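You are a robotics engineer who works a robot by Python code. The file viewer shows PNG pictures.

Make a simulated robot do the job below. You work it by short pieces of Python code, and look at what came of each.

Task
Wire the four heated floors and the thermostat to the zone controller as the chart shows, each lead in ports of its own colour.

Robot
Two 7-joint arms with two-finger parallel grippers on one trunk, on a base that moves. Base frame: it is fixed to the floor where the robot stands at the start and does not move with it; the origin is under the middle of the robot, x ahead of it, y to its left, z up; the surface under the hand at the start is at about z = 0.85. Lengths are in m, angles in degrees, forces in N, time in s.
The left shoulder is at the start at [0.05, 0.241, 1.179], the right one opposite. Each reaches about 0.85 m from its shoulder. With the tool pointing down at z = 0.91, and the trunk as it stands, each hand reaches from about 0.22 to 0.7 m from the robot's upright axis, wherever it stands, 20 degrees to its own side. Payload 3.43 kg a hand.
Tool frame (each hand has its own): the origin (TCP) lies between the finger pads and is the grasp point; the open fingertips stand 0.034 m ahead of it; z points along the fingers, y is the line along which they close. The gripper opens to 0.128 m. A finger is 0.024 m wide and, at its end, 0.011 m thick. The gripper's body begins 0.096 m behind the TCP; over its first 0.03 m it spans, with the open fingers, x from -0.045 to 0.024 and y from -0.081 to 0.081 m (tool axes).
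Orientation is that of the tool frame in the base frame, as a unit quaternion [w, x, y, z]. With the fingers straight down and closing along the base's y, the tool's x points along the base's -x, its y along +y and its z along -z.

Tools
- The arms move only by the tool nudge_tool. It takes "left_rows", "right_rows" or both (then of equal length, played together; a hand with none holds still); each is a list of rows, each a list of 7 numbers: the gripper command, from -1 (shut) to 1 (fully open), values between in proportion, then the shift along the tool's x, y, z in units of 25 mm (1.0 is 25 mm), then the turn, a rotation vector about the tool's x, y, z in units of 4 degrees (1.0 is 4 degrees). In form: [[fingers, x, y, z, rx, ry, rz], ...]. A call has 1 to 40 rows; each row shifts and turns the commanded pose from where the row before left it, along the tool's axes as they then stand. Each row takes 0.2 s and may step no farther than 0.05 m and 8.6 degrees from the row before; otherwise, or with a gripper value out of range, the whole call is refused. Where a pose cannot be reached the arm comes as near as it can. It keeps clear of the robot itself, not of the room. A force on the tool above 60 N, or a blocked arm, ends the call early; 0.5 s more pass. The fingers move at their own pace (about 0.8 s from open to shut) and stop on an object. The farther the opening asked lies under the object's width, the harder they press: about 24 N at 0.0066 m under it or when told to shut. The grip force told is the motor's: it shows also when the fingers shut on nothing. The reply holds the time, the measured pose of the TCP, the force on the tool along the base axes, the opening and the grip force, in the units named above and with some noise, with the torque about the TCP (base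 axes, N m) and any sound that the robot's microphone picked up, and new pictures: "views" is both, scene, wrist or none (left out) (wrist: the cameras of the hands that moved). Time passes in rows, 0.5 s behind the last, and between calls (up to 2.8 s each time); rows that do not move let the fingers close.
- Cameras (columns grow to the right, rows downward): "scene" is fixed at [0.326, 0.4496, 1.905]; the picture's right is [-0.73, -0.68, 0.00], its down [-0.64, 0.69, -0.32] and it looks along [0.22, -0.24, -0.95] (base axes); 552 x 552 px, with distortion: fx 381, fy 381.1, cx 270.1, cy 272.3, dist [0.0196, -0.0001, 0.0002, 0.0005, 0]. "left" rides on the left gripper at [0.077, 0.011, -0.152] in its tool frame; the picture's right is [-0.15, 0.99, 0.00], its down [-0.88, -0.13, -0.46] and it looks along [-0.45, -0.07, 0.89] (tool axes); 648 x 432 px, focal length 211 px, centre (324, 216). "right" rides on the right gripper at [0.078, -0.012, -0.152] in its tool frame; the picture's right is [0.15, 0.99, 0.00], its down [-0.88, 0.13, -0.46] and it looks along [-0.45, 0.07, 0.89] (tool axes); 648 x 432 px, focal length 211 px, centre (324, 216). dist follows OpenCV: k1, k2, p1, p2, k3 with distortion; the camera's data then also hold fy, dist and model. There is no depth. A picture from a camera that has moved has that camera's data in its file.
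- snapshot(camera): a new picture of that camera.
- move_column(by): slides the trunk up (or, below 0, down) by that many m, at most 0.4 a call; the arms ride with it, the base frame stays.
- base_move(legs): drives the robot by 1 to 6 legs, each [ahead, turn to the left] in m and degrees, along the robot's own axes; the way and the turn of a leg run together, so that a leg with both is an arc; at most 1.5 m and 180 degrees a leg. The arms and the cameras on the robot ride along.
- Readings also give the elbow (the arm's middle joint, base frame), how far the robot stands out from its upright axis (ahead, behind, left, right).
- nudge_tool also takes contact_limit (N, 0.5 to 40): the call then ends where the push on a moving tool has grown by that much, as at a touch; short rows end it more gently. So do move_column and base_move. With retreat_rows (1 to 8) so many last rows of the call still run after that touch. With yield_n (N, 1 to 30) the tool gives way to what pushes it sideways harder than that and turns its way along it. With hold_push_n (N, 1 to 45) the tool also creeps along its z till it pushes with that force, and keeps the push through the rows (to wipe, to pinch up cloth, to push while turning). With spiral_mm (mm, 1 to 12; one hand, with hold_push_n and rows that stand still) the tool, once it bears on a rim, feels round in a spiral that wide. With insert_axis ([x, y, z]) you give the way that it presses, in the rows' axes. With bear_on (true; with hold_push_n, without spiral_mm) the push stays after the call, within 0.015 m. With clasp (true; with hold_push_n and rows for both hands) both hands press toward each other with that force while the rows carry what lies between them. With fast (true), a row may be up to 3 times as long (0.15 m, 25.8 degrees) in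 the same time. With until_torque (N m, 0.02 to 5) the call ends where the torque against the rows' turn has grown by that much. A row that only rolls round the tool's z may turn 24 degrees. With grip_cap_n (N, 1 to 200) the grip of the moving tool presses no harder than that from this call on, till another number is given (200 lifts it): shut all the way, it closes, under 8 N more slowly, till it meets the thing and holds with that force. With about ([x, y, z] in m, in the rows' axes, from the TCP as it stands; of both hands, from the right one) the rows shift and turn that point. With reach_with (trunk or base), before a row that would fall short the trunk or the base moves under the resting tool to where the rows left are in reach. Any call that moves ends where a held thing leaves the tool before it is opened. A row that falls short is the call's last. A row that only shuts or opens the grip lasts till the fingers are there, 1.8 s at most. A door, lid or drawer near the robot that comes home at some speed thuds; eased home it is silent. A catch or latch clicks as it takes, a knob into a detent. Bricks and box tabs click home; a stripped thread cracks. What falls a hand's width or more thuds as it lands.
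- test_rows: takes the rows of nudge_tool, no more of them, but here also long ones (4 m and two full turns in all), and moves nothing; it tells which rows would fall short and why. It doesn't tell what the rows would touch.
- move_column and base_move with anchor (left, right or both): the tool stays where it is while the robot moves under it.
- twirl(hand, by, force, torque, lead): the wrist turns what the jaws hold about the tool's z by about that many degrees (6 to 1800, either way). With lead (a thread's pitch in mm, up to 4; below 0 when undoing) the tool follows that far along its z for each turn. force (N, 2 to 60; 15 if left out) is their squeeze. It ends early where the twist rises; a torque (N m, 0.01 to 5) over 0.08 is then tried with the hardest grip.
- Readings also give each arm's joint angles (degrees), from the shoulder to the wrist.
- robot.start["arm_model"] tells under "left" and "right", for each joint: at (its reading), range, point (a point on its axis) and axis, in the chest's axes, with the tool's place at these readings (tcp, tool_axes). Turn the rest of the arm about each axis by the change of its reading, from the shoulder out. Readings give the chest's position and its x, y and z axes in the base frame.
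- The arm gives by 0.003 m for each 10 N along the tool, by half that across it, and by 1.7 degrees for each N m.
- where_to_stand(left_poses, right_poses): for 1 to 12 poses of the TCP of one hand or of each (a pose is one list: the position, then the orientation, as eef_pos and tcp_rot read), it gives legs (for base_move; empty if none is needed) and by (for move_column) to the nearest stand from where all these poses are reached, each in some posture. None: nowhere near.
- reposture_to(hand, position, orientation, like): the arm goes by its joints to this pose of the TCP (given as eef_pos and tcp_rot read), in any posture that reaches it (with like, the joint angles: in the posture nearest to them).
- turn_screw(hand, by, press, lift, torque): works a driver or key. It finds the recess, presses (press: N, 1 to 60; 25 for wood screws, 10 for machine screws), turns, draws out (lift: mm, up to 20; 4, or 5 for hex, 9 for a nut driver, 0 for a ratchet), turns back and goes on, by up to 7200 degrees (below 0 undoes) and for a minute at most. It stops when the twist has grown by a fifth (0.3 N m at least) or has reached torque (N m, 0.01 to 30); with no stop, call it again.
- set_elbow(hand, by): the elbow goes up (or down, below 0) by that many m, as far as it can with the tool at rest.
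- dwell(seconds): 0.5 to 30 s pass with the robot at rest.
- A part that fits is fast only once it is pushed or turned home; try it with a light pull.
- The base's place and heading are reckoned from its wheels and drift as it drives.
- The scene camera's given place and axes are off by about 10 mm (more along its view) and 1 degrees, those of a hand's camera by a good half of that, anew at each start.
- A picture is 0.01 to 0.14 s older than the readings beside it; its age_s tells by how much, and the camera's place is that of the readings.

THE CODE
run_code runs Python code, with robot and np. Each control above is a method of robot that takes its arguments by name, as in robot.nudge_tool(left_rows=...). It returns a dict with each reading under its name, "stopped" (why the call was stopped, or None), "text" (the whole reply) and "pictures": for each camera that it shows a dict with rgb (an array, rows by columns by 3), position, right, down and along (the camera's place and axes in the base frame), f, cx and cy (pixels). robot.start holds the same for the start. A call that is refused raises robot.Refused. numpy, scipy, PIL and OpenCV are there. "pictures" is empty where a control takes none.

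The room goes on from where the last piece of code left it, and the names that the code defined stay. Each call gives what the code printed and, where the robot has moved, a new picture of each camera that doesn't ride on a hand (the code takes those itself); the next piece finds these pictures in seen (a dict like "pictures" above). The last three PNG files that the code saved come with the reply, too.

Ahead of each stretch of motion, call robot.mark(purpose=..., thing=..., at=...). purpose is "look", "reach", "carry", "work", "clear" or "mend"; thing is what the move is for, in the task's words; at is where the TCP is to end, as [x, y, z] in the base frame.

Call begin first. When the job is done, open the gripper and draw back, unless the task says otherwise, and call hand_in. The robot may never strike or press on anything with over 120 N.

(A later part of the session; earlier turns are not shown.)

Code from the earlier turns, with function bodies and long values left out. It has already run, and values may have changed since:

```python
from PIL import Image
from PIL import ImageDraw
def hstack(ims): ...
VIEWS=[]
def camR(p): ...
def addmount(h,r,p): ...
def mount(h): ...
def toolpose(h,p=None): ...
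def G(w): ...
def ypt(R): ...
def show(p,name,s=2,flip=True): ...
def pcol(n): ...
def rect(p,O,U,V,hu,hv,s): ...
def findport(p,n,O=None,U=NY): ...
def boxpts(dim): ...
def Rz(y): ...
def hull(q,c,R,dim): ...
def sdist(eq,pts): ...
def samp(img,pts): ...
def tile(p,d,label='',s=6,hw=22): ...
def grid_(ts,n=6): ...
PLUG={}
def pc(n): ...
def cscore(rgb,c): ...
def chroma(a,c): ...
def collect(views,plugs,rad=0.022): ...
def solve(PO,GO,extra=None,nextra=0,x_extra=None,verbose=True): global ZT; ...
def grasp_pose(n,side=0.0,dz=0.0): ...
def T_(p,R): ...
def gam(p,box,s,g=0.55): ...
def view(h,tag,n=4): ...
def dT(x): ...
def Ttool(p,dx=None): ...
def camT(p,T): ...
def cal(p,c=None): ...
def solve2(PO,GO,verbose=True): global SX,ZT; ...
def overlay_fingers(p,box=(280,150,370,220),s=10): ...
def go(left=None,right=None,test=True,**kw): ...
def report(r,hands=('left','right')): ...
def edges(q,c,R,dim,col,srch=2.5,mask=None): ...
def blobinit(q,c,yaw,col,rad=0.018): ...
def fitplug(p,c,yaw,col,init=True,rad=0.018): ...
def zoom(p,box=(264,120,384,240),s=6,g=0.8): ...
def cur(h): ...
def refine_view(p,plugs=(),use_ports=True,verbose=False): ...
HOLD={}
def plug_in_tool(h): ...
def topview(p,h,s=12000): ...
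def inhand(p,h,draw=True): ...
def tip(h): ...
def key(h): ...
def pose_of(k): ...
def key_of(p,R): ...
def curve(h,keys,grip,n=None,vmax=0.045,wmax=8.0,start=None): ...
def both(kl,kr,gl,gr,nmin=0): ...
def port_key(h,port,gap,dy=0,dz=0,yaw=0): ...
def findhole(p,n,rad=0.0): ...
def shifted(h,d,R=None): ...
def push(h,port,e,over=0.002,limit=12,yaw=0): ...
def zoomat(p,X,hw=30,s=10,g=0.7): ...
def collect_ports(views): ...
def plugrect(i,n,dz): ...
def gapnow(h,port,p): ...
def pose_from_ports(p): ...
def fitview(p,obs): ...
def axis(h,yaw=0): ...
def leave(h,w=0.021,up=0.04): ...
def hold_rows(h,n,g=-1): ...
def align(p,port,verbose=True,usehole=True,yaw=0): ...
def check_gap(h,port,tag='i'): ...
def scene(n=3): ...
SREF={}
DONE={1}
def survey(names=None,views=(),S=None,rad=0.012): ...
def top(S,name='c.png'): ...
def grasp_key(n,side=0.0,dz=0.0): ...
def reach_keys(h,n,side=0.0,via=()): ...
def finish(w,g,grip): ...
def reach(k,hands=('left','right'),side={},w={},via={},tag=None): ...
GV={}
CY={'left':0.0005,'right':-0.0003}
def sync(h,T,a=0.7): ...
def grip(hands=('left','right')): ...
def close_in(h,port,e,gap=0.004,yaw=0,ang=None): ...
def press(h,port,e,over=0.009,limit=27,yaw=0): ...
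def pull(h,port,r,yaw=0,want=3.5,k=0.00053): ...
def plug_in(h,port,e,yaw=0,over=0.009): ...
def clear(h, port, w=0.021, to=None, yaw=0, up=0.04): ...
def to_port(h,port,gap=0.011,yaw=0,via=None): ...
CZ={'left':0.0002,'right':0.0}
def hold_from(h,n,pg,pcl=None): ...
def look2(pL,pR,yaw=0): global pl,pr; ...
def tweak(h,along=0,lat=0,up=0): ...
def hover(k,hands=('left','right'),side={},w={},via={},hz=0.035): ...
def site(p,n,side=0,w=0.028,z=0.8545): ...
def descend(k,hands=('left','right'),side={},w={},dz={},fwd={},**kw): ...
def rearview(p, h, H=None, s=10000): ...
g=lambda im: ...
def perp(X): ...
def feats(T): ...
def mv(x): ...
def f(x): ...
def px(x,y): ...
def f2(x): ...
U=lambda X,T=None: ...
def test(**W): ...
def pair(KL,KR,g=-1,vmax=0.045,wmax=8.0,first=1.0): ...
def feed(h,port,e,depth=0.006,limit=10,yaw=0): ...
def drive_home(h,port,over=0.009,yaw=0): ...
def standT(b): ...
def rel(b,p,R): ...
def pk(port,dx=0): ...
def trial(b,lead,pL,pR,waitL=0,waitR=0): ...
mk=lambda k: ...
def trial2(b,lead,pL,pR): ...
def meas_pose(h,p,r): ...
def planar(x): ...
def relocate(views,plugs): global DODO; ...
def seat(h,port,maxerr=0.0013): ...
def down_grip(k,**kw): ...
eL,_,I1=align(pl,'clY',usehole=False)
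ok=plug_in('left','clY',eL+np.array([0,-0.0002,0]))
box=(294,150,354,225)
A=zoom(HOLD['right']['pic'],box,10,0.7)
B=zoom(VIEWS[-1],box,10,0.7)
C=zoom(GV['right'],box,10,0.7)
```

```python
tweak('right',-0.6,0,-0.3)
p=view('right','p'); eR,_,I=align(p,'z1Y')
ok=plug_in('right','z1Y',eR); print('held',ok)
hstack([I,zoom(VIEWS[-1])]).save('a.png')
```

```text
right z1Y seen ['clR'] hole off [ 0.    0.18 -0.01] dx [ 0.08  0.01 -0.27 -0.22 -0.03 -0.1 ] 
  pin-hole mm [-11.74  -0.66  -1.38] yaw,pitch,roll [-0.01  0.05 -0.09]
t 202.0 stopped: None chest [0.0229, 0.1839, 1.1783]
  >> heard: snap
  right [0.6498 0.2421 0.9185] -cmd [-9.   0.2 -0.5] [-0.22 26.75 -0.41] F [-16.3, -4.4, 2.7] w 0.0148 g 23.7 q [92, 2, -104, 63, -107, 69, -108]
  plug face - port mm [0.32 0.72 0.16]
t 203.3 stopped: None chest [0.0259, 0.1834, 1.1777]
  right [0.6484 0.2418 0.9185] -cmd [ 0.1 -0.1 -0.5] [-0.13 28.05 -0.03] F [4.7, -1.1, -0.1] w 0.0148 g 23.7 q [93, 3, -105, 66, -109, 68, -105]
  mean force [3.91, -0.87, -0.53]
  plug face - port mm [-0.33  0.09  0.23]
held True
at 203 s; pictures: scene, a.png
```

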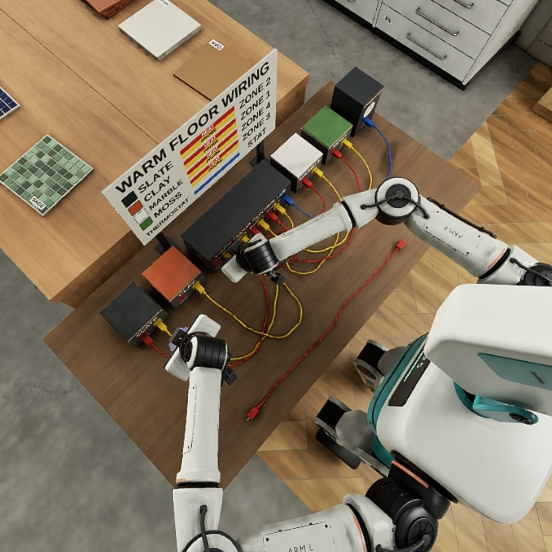

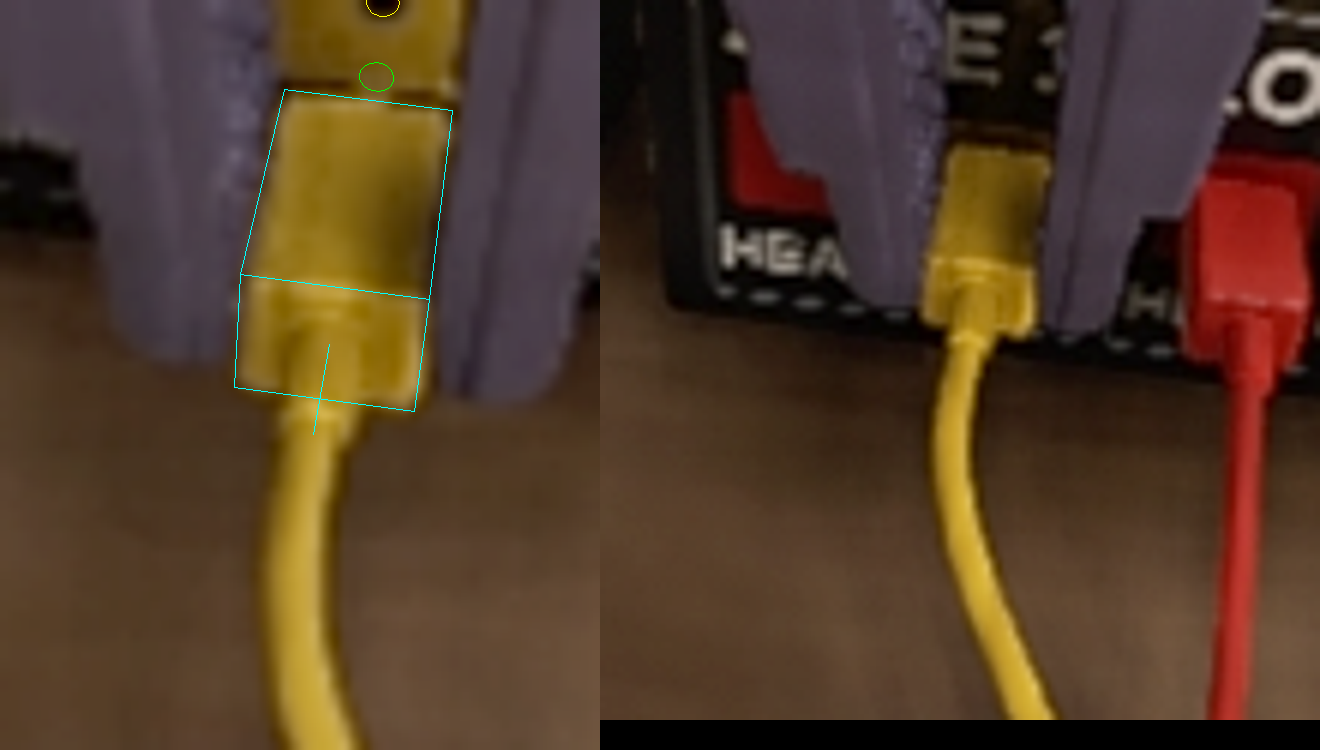

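```python
DONE.add(7)
clear('right','z1Y',to=[-0.05,-0.05,0.025,-14])
S,out=survey()
ok=all(np.linalg.norm(out[n,'scene']['c'][:2]-PLUG[n]['xy']-SREF[n][0])<0.005 for n in ('8L','8R'))
print(ok)
if ok: hover(8,via={'left':[[0.46,0.49,0.968,52]],'right':[[0.47,0.03,0.972,-52]]})
```

```text
t 205.0 stopped: None chest [0.0254, 0.1835, 1.1777]
  right [0.5791 0.1952 0.9787] -cmd [-2.1 -0.6 -0.7] [-13.93  28.25  -0.1 ] F [0.4, 0.0, -0.6] w 0.0281 g 0.0 q [102, 12, -103, 89, -107, 83, -82]
8L | scene [-0.1 -0.5] 0deg rms 0.30 cov 0.70
8R | scene [ 0.4 -1.1] -1deg rms 0.18 cov 0.65
True
t 208.8 stopped: None chest [0.0255, 0.1835, 1.1781]
  left [0.3369 0.4771 0.9211] -cmd [ 0.2  0.8 -0.6] [90.04 27.82 -0.02] F [0.1, 0.7, 0.0] w 0.0285 g 0.0 q [113, 37, -126, 130, -92, 90, -7]
  right [ 0.3398 -0.1189  0.9204] -cmd [ 1.   1.7 -1.3] [-92.03  27.81  -0.24] F [0.1, 0.0, -0.1] w 0.0281 g 0.0 q [110, 59, -123, 138, -98, 99, -6]
8L | scene - | left [1.2 2.1] -2deg rms 0.54 cov 0.76
8R | scene - | right [-0.5  3.5] 2deg rms 0.36 cov 0.78
at 209 s; pictures: scene, a.png
```

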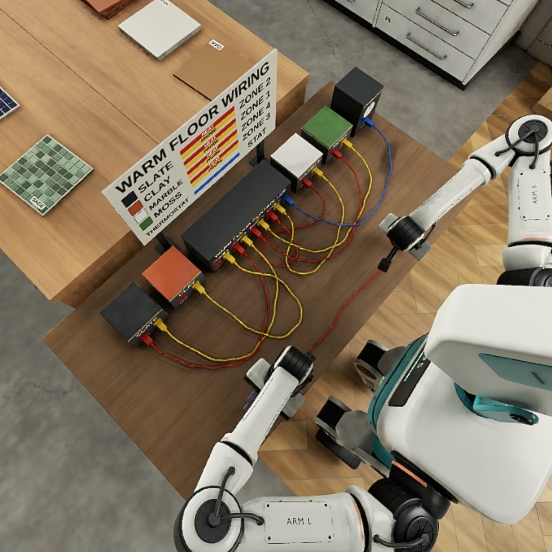

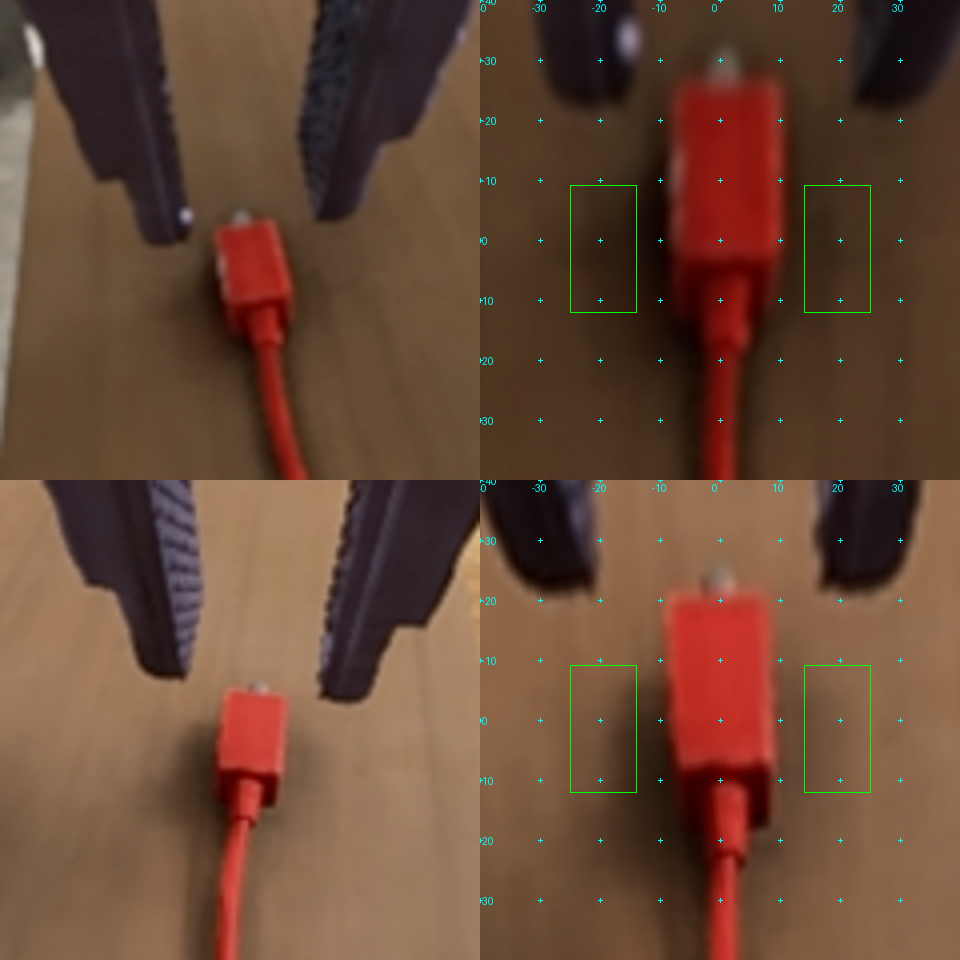

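```python
PLUG['8L']['xy']=PLUG['8L']['xy']+np.array([0.0010,0.0017]); PLUG['8L']['yaw']-=1
PLUG['8R']['xy']=PLUG['8R']['xy']+np.array([-0.0005,0.0028]); PLUG['8R']['yaw']+=2
down_grip(8)
print(HOLD['left']['c'],HOLD['right']['c'],key('left'),key('right'))
```

```text
t 210.8 stopped: None chest [0.0254, 0.1834, 1.1781]
  left [0.3372 0.4771 0.8869] -cmd [-0.2 -0.9  0.1] [89.46 27.89 -0.06] F [-0.1, -0.2, 0.9] w 0.0285 g 0.0 q [108, 35, -128, 128, -98, 87, -6]
  right [ 0.3381 -0.1178  0.8871] -cmd [ 0.4 -0.   0.4] [-89.84  28.16   0.11] F [0.1, 0.3, -0.6] w 0.0281 g 0.0 q [104, 57, -126, 137, -105, 96, -4]
left 8L seen-model (array([-1.9, -1.5,  0. ]), 0.71, 0.75) in tool [-3.19 -0.23 33.3 ] tilt 27.89
right 8R seen-model (array([ 0. , -0.1,  0. ]), 0.41, 0.73) in tool [-2.08 -0.45 33.07] tilt 28.16
t 211.5 stopped: None chest [0.0254, 0.1835, 1.1781]
  left [0.3372 0.4771 0.8867] -cmd [-0.2 -0.9  0. ] [89.46 27.89 -0.06] F [0.1, -0.1, 0.0] w 0.015 g 23.8 q [108, 35, -128, 128, -98, 87, -5]
  right [ 0.3382 -0.1178  0.887 ] -cmd [ 0.5 -0.1  0.3] [-89.85  28.16   0.1 ] F [0.7, -0.9, -0.2] w 0.0152 g 23.8 q [104, 57, -126, 137, -105, 96, -4]
[-0.0029  0.0004  0.0338] [-0.0021 -0.0003  0.033 ] [ 0.3375  0.4933  0.8567 89.3782 27.9238] [  0.3381  -0.1338   0.857  -89.8754  28.1086]
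at 212 s; pictures: scene, a.png
```

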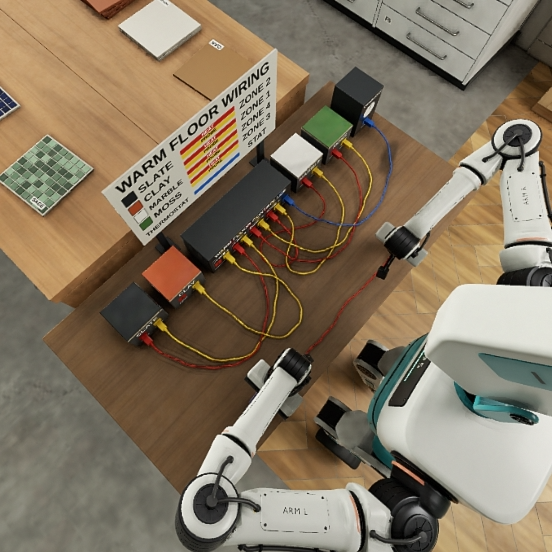

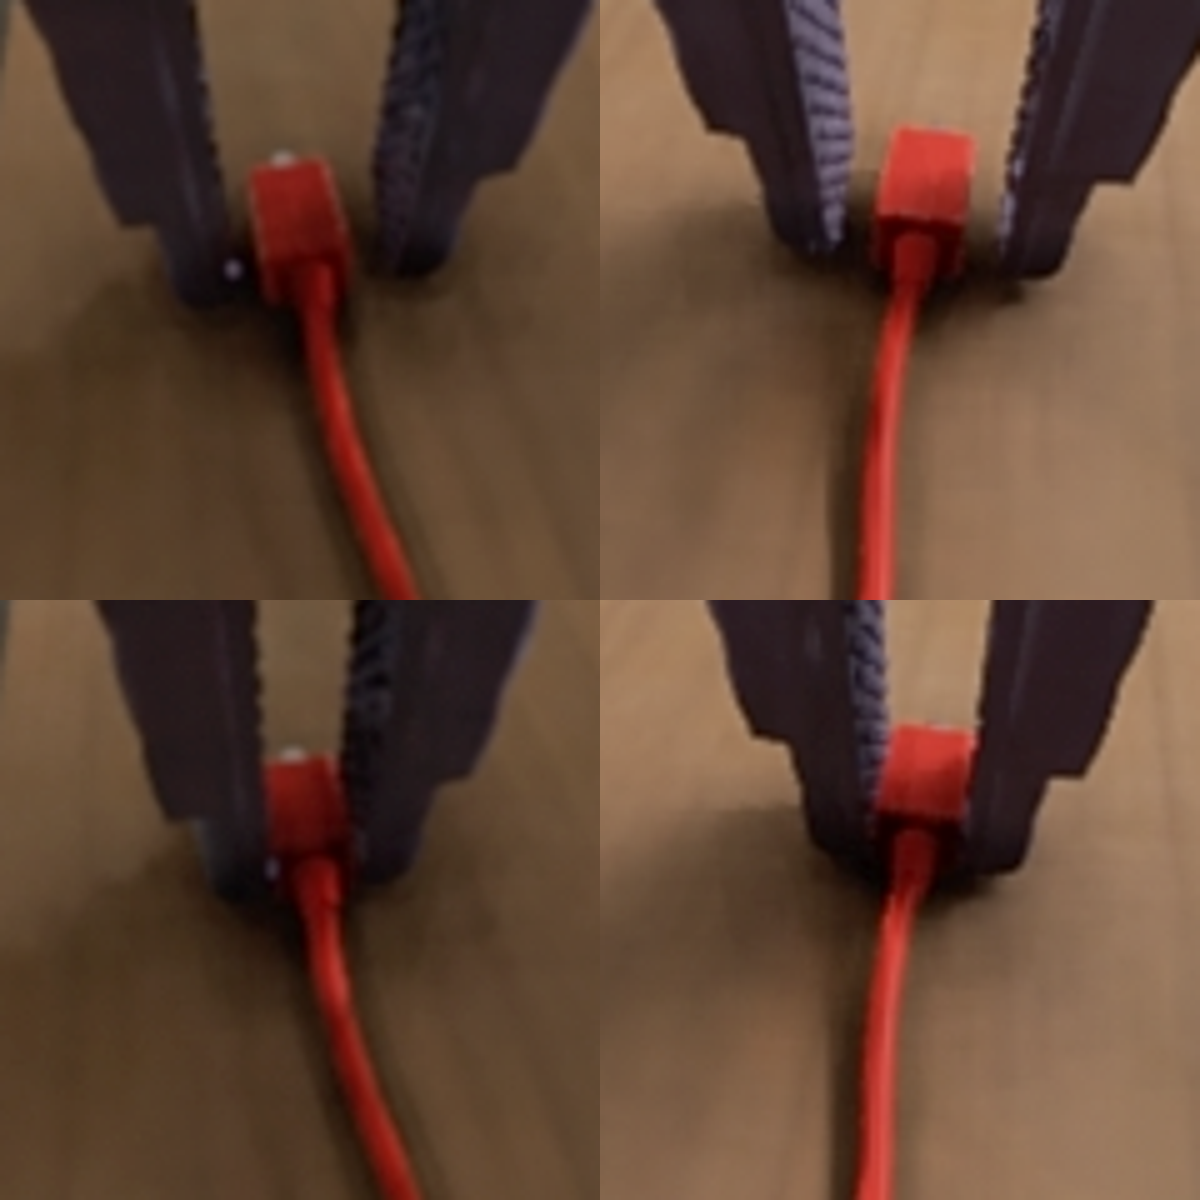

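```python
kl=port_key('left','clR',0.011); kr=port_key('right','z1R',0.03,dy=-0.085,dz=0.05)
print(kl,kr)
KL=[[0.338,0.486,0.867,89],[0.362,0.472,0.892,80],[0.48,0.44,0.918,46],[0.595,0.417,0.918,14],kl+[-.012,0,.01,2,0],kl]
KR=[[0.339,-0.122,0.869,-89],[0.365,-0.07,0.90,-78],[0.475,0.04,0.945,-47],[0.583,0.14,0.955,-14],kr+[-.01,-0.011,.005,-2,0],kr]
w=pair(KL,KR)
robot.mark(purpose='carry',thing='red lead to the CLAY HEAT port and ZONE 1 HEAT port',at=pose_of(kl)[0].round(3).tolist())
go(**w)
pl=view('left','p'); eL,_,I1=align(pl,'clR',usehole=False)
pr=view('right','p'); eR,_,I2=align(pr,'z1R',usehole=False)
hstack([I1,I2]).save('a.png'); show(pl,'b.png'); show(pr,'c.png')
```

```text
[ 0.6424  0.4099  0.8894 -0.     27.8912] [ 0.6248  0.1883  0.9392 -0.     28.1552]
rows 16 plug spacing [0.627 0.619 0.604 0.574 0.538 0.505 0.473 0.441 0.41  0.379 0.35  0.322 0.296 0.273 0.252 0.237 0.228]
t 215.2 stopped: None chest [0.0248, 0.1835, 1.1776]
  left [0.627  0.409  0.9194] -cmd [ 0.5 -0.9 -0.1] [-0.1  27.77  0.09] F [-0.5, 0.2, -0.5] w 0.015 g 24.0 q [104, 30, -120, 88, -102, 51, -120]
  right [0.6083 0.1882 0.9698] -cmd [-0.4 -0.1  0.7] [-0.11 28.01 -0.05] F [0.0, -1.6, 0.3] w 0.0152 g 23.6 q [103, 16, -107, 88, -105, 71, -99]
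left clR seen ['z1R'] hole off [0.   1.18 0.17] dx [ 0.57  0.06  0.31 -0.22  0.17  0.34] 
  pin-hole mm [-10.59  -0.86  -0.74] yaw,pitch,roll [-0.11  0.13  0.11]
right z1R seen ['clR'] hole off [ 0.   -0.16  0.08] dx [ 0.37 -0.19  0.32  0.44  0.21 -0.36] 
  pin-hole mm [-30.36 -85.4   50.13] yaw,pitch,roll [-0.11  0.16 -0.08]
at 215 s; pictures: scene, a.png, b.png, c.png
```

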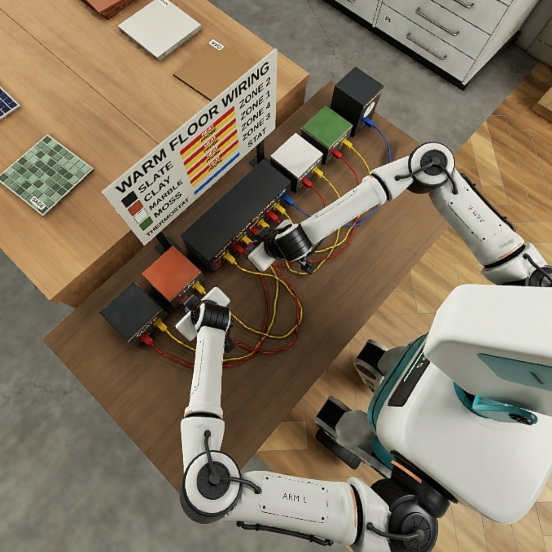

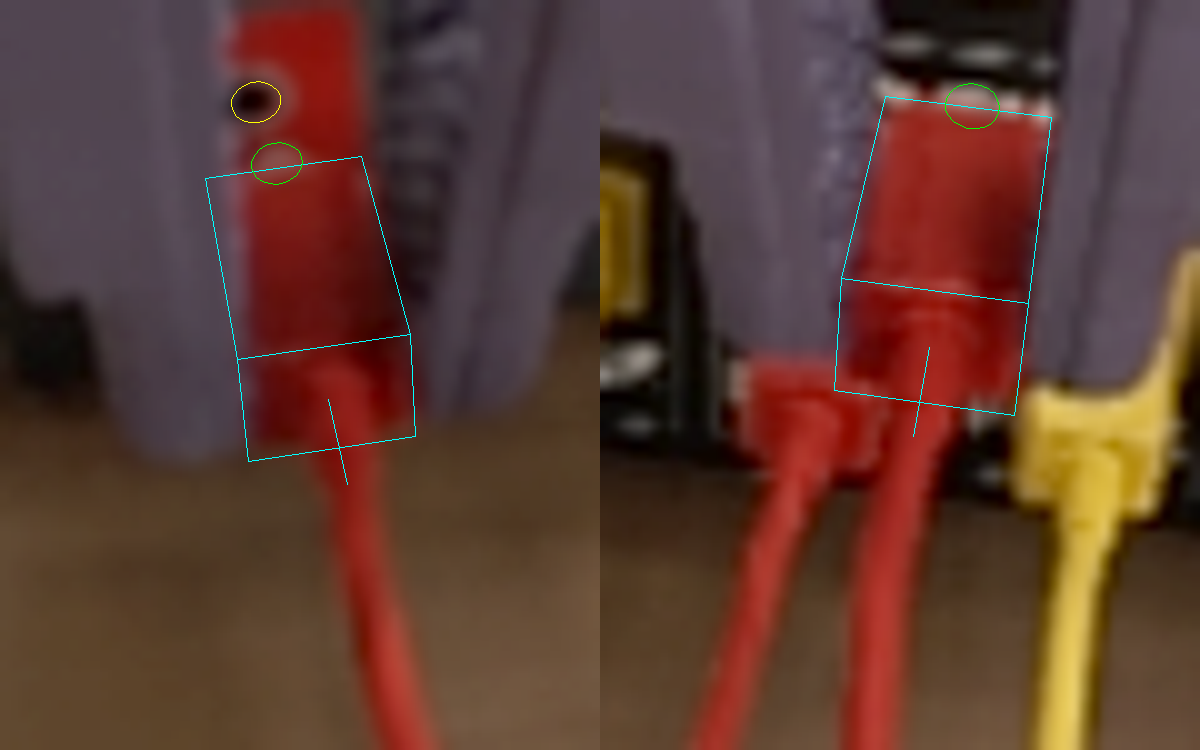

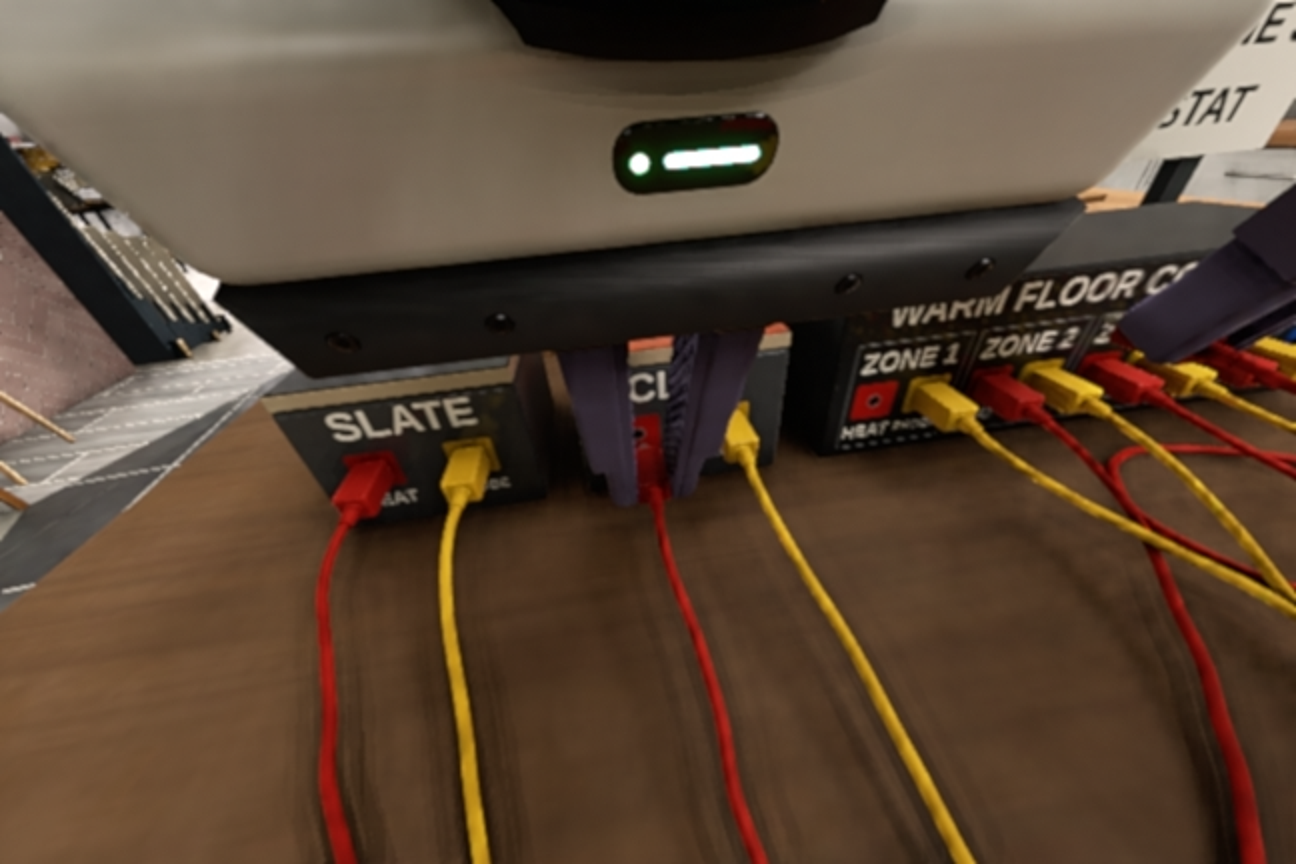

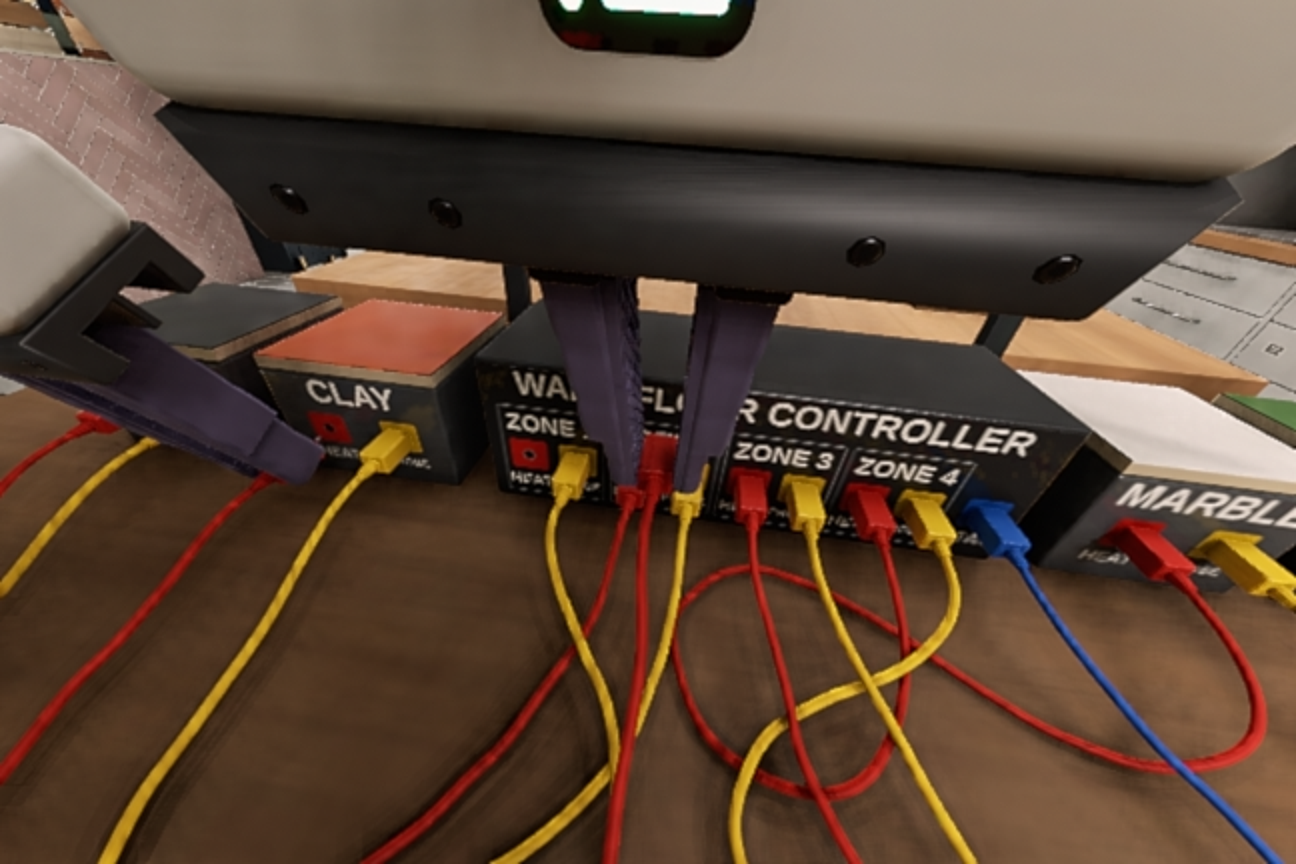

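```python
ok=plug_in('left','clR',eL+np.array([0,-0.0004,-0.0001])); print('held',ok)
zoom(VIEWS[-1]).save('a.png')
```

```text
t 217.1 stopped: None chest [0.0231, 0.185, 1.1788]
  >> heard: snap
  left [0.6472 0.4108 0.9206] -cmd [-8.2 -0.4  0.3] [ 0.19 26.72  0.29] F [-16.6, 1.5, 3.8] w 0.015 g 23.6 q [103, 27, -120, 80, -96, 51, -127]
  plug face - port mm [-0.42  0.48  0.38]
t 218.4 stopped: None chest [0.0256, 0.1839, 1.1773]
  left [0.6472 0.4096 0.9199] -cmd [ 2.5 -1.6 -0.4] [ 0.25 27.93  0.28] F [2.4, 1.3, -1.2] w 0.0149 g 24.3 q [104, 28, -120, 82, -99, 50, -124]
  mean force [1.91, 1.91, -0.98]
  plug face - port mm [ 0.21 -0.1  -0.13]
held True
at 218 s; pictures: scene, a.png
```

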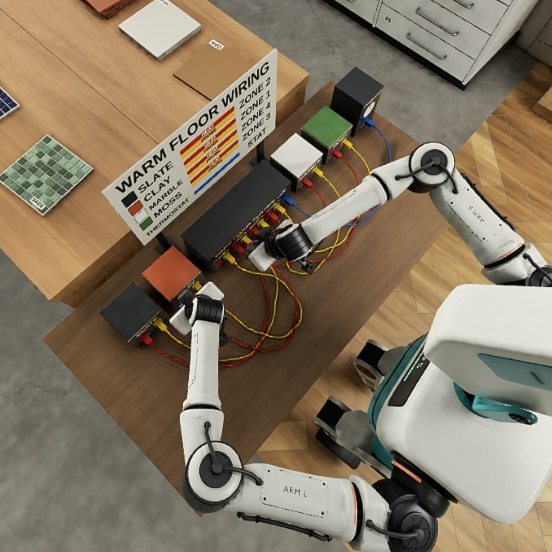

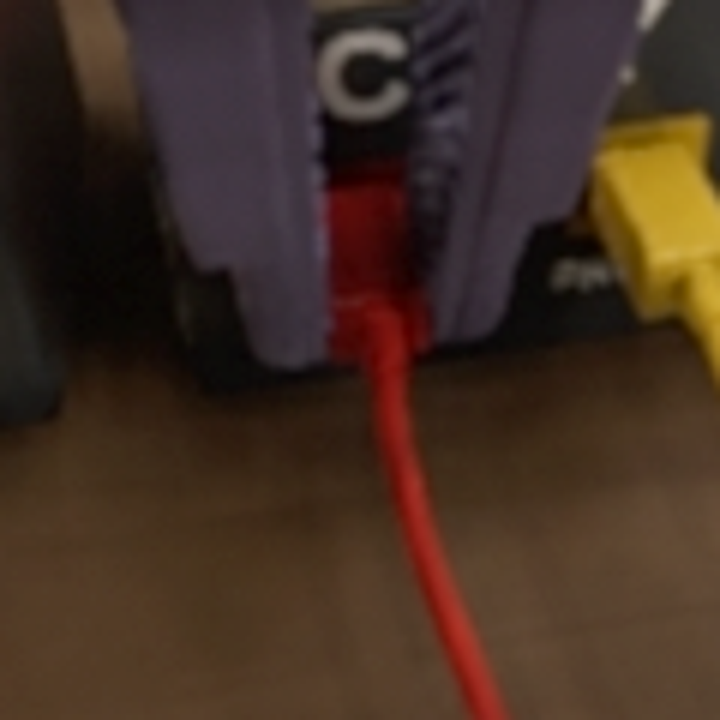

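```python
clear('left','clR',to=[-0.14,0.13,0.10,10])
tl=HOLD['right']['tilt']
eR=to_port('right','z1R',via=[[0.631,0.252,0.933,0,tl],[0.638,0.2728,0.906,0,tl]])
```

```text
t 221.1 stopped: None chest [0.0243, 0.1838, 1.1789]
  left [0.4862 0.5379 1.0564] -cmd [-0.6 -0.5  0.7] [ 9.55 28.01 -0.06] F [-0.5, 0.0, 0.0] w 0.0279 g 0.1 q [132, 64, -122, 118, -95, 72, -122]
t 222.4 stopped: None chest [0.0242, 0.1838, 1.1789]
  right [0.6278 0.2725 0.9202] -cmd [ 0.1 -0.8  1. ] [-0.27 28.02 -0.02] F [-0.3, 0.2, 0.0] w 0.0152 g 23.9 q [95, -2, -108, 66, -106, 68, -101]
right z1R seen [] hole off [0.   0.04 1.06] dx [ 0.74 -0.06  0.35  0.02  0.2   0.01] 
  pin-hole mm [-11.15  -1.09   0.26] yaw,pitch,roll [-0.27  0.15 -0.02]
at 222 s; pictures: scene, a.png, b.png
```

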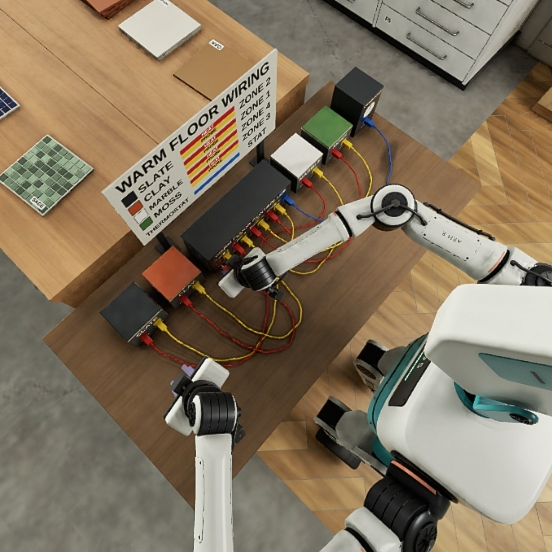

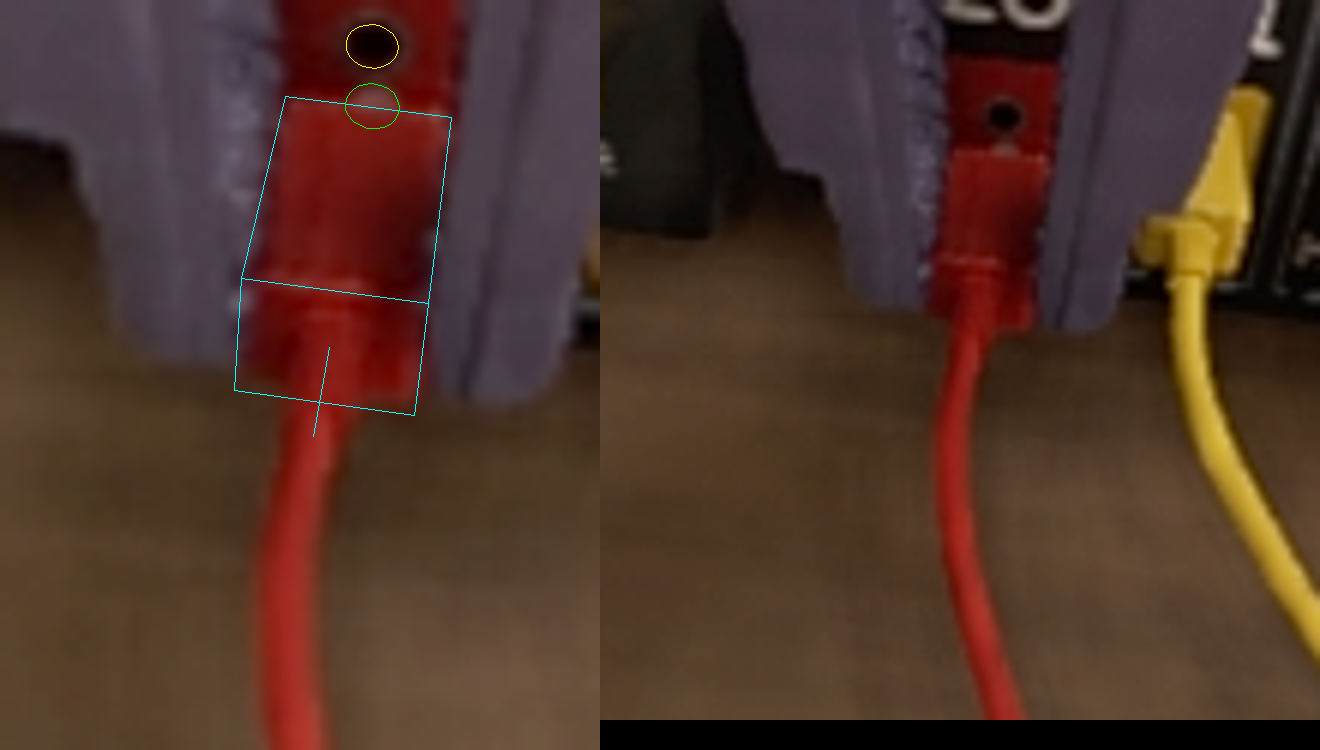

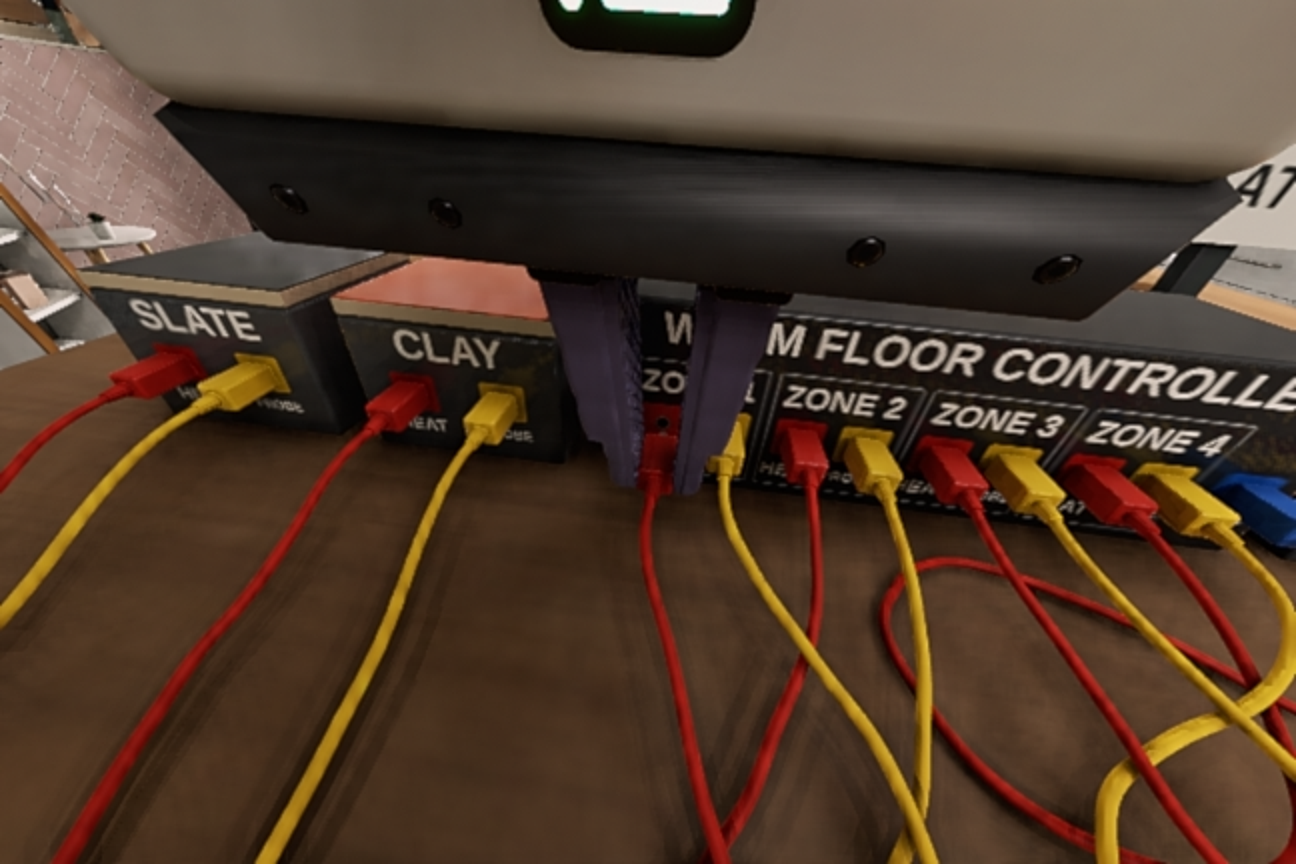

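```python
ok=plug_in('right','z1R',eR); print('held',ok)
zoom(VIEWS[-1]).save('a.png')
```

```text
t 224.4 stopped: None chest [0.0234, 0.1838, 1.1785]
  >> heard: snap
  right [0.6476 0.274  0.9202] -cmd [-9.6 -0.4  1.3] [-0.21 26.79 -0.39] F [-17.9, -4.9, 2.8] w 0.0152 g 24.2 q [93, -4, -107, 57, -103, 68, -108]
  plug face - port mm [-0.8   0.42  0.32]
t 225.9 stopped: None chest [0.025, 0.1852, 1.1778]
  right [0.6471 0.2745 0.9193] -cmd [1.3 0.1 0.4] [-0.13 28.2   0.  ] F [2.6, 0.5, -0.5] w 0.0152 g 23.6 q [94, -3, -108, 60, -105, 67, -105]
  mean force [2.36, 0.31, -0.66]
  plug face - port mm [-0.57  1.07  0.14]
held True
at 226 s; pictures: scene, a.png
```

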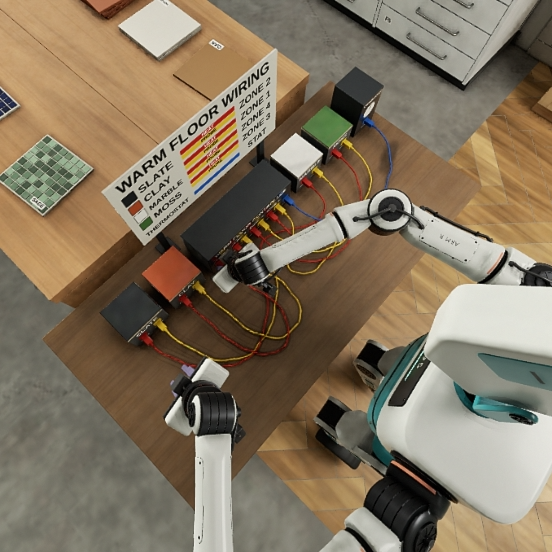

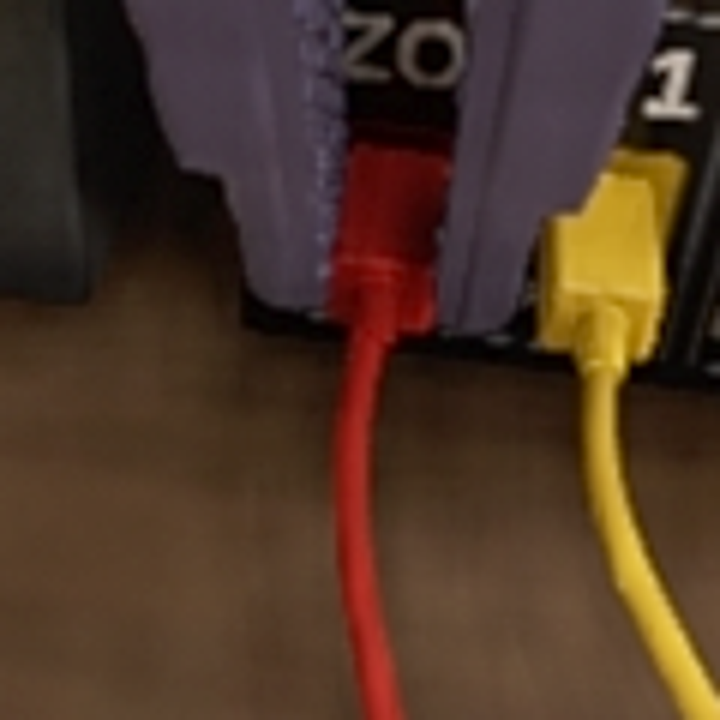

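```python
DONE.add(8)
clear('right','z1R',to=[-0.17,-0.26,0.10,-8])
S=scene(); top(S)
pl=view('left','f'); pr=view('right','f'); show(pl,'a.png'); show(pr,'b.png')
```

```text
t 229.2 stopped: None chest [0.0248, 0.1852, 1.1781]
  right [0.4572 0.0168 1.0559] -cmd [-0.7  0.2  1.7] [-7.88 28.12  0.29] F [0.2, -0.1, 0.7] w 0.0281 g 0.1 q [122, 52, -105, 133, -97, 86, -87]
at 229 s; pictures: scene, c.png, a.png, b.png
```

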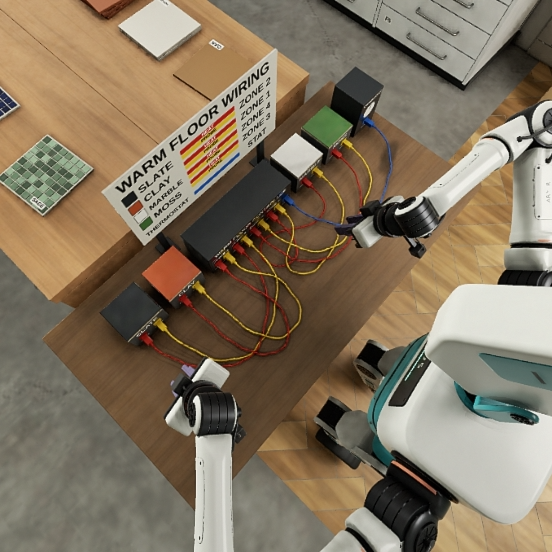

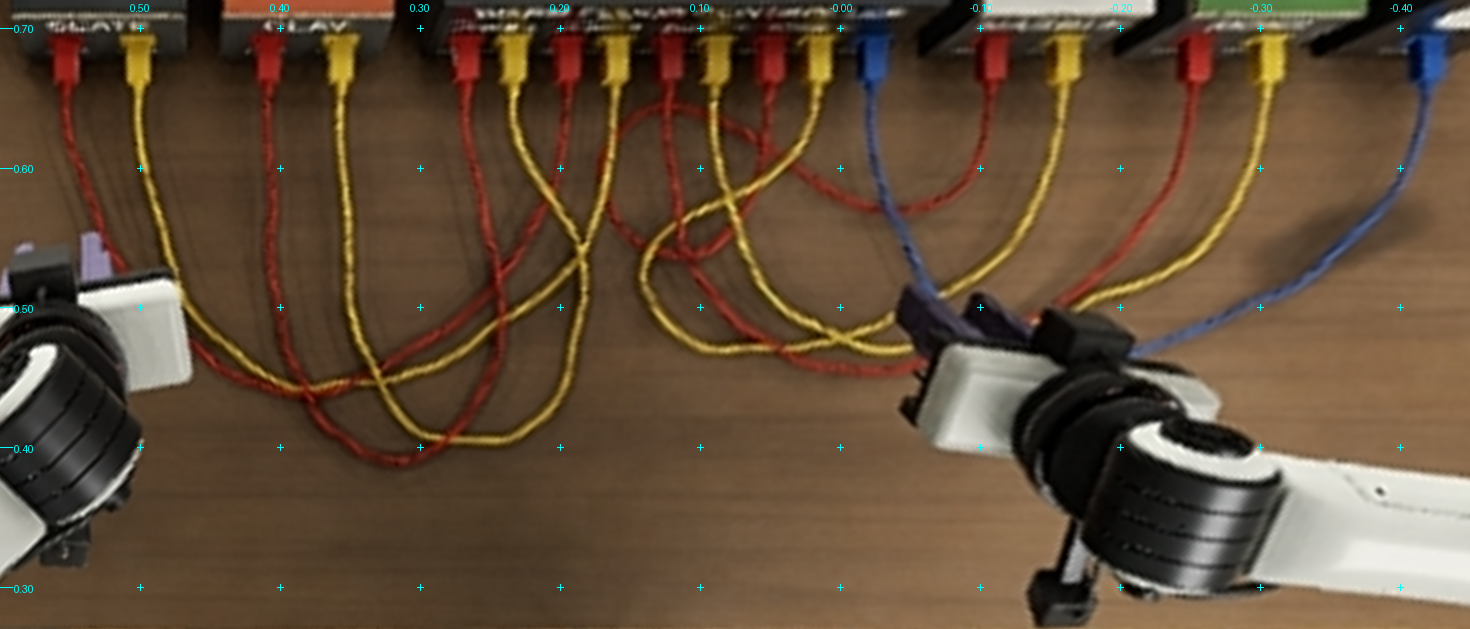

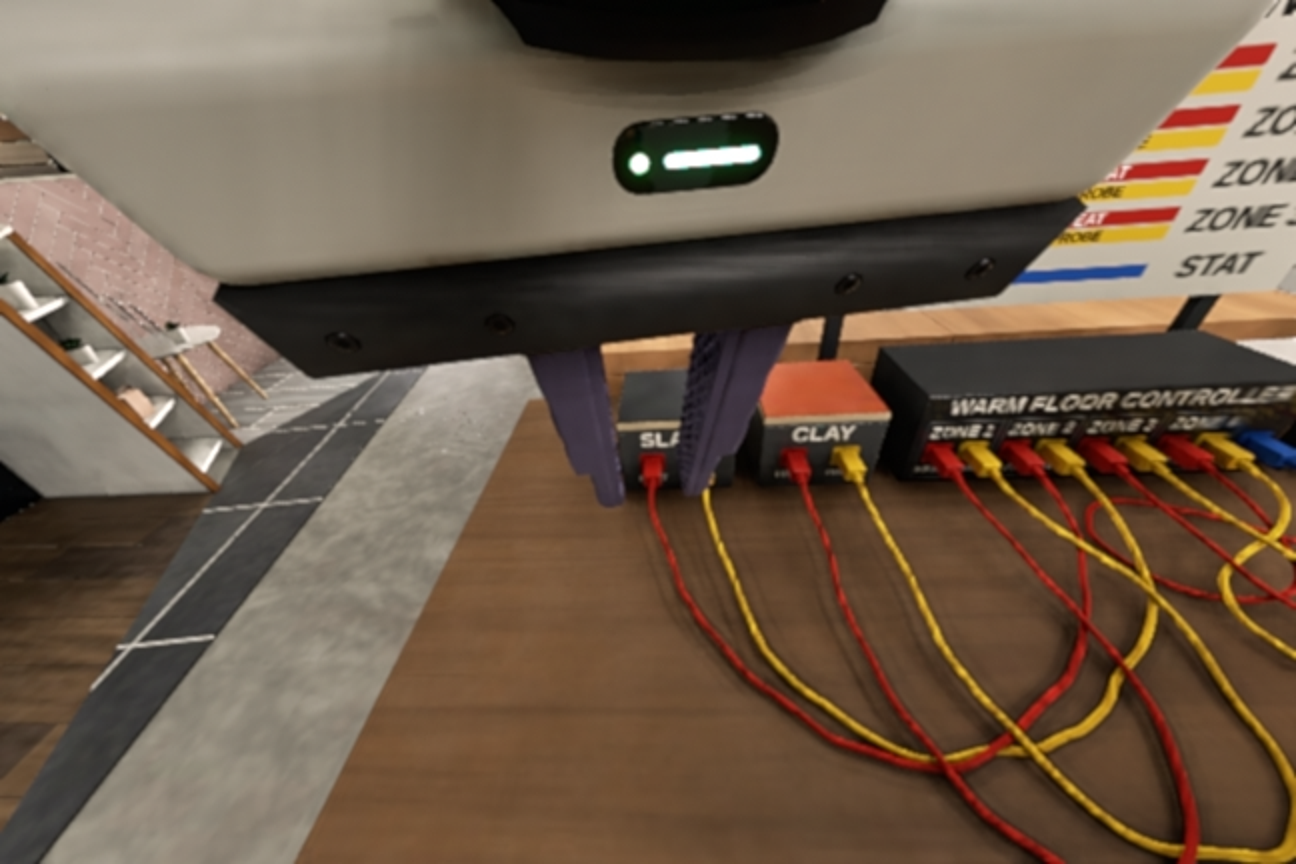

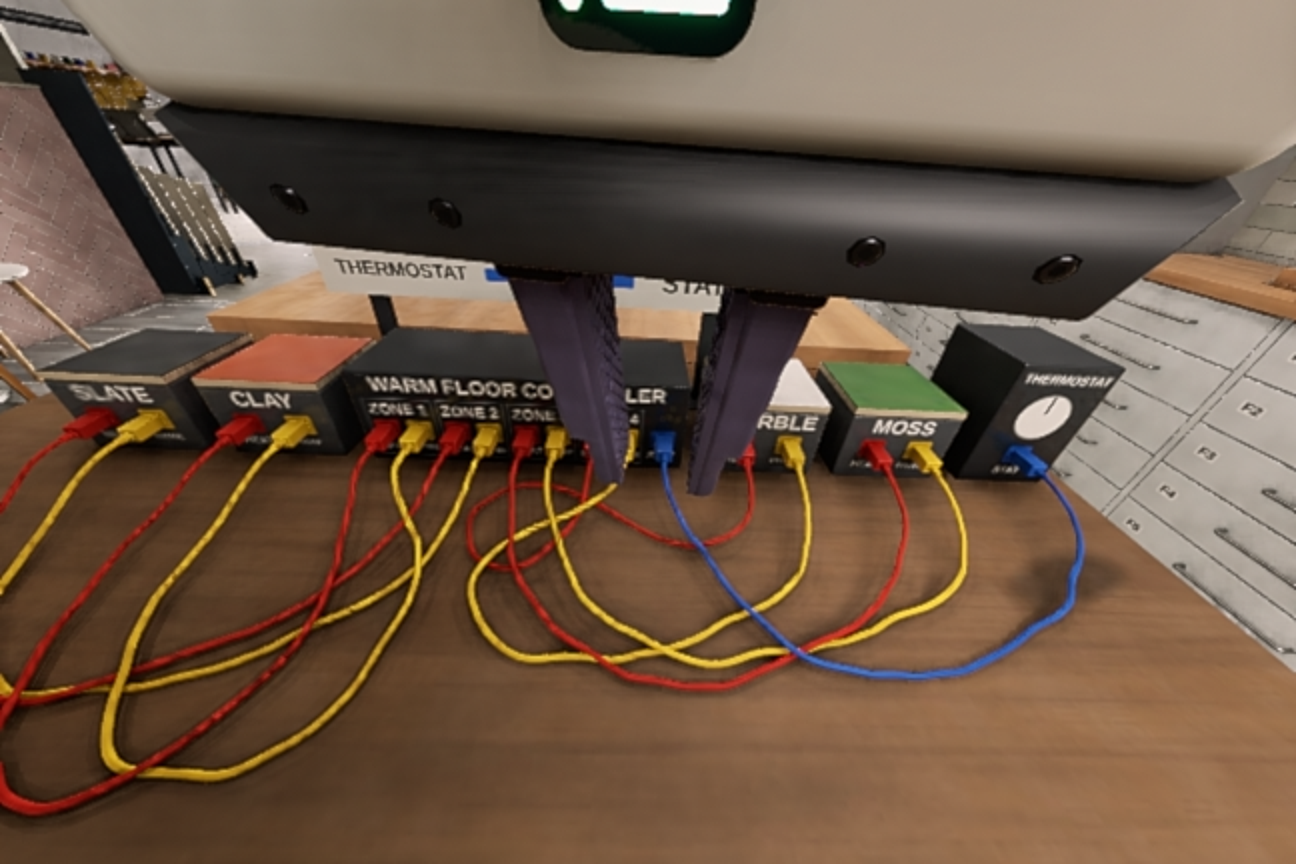

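```python
import cv2
rgb=np.mean([robot.snapshot(camera='scene')['pictures']['scene']['rgb'].astype(float) for _ in range(4)],0).astype(np.uint8)
src=np.float32([[101,192],[277,48],[276,129],[144,246]]); dst=np.float32([[0,0],[1100,0],[1100,560],[0,560]])
ch=cv2.warpPerspective(rgb,cv2.getPerspectiveTransform(src,dst),(1100,560),flags=cv2.INTER_CUBIC)
Image.fromarray(ch).save('a.png')
s0=robot.start['pictures']['scene']['rgb']
crop=lambda a:Image.fromarray(a[0:400,0:440]).resize((880,800),Image.BICUBIC)
hstack([crop(s0),crop(rgb)]).save('b.png')
```

```text
at 229 s; pictures: a.png, b.png
```

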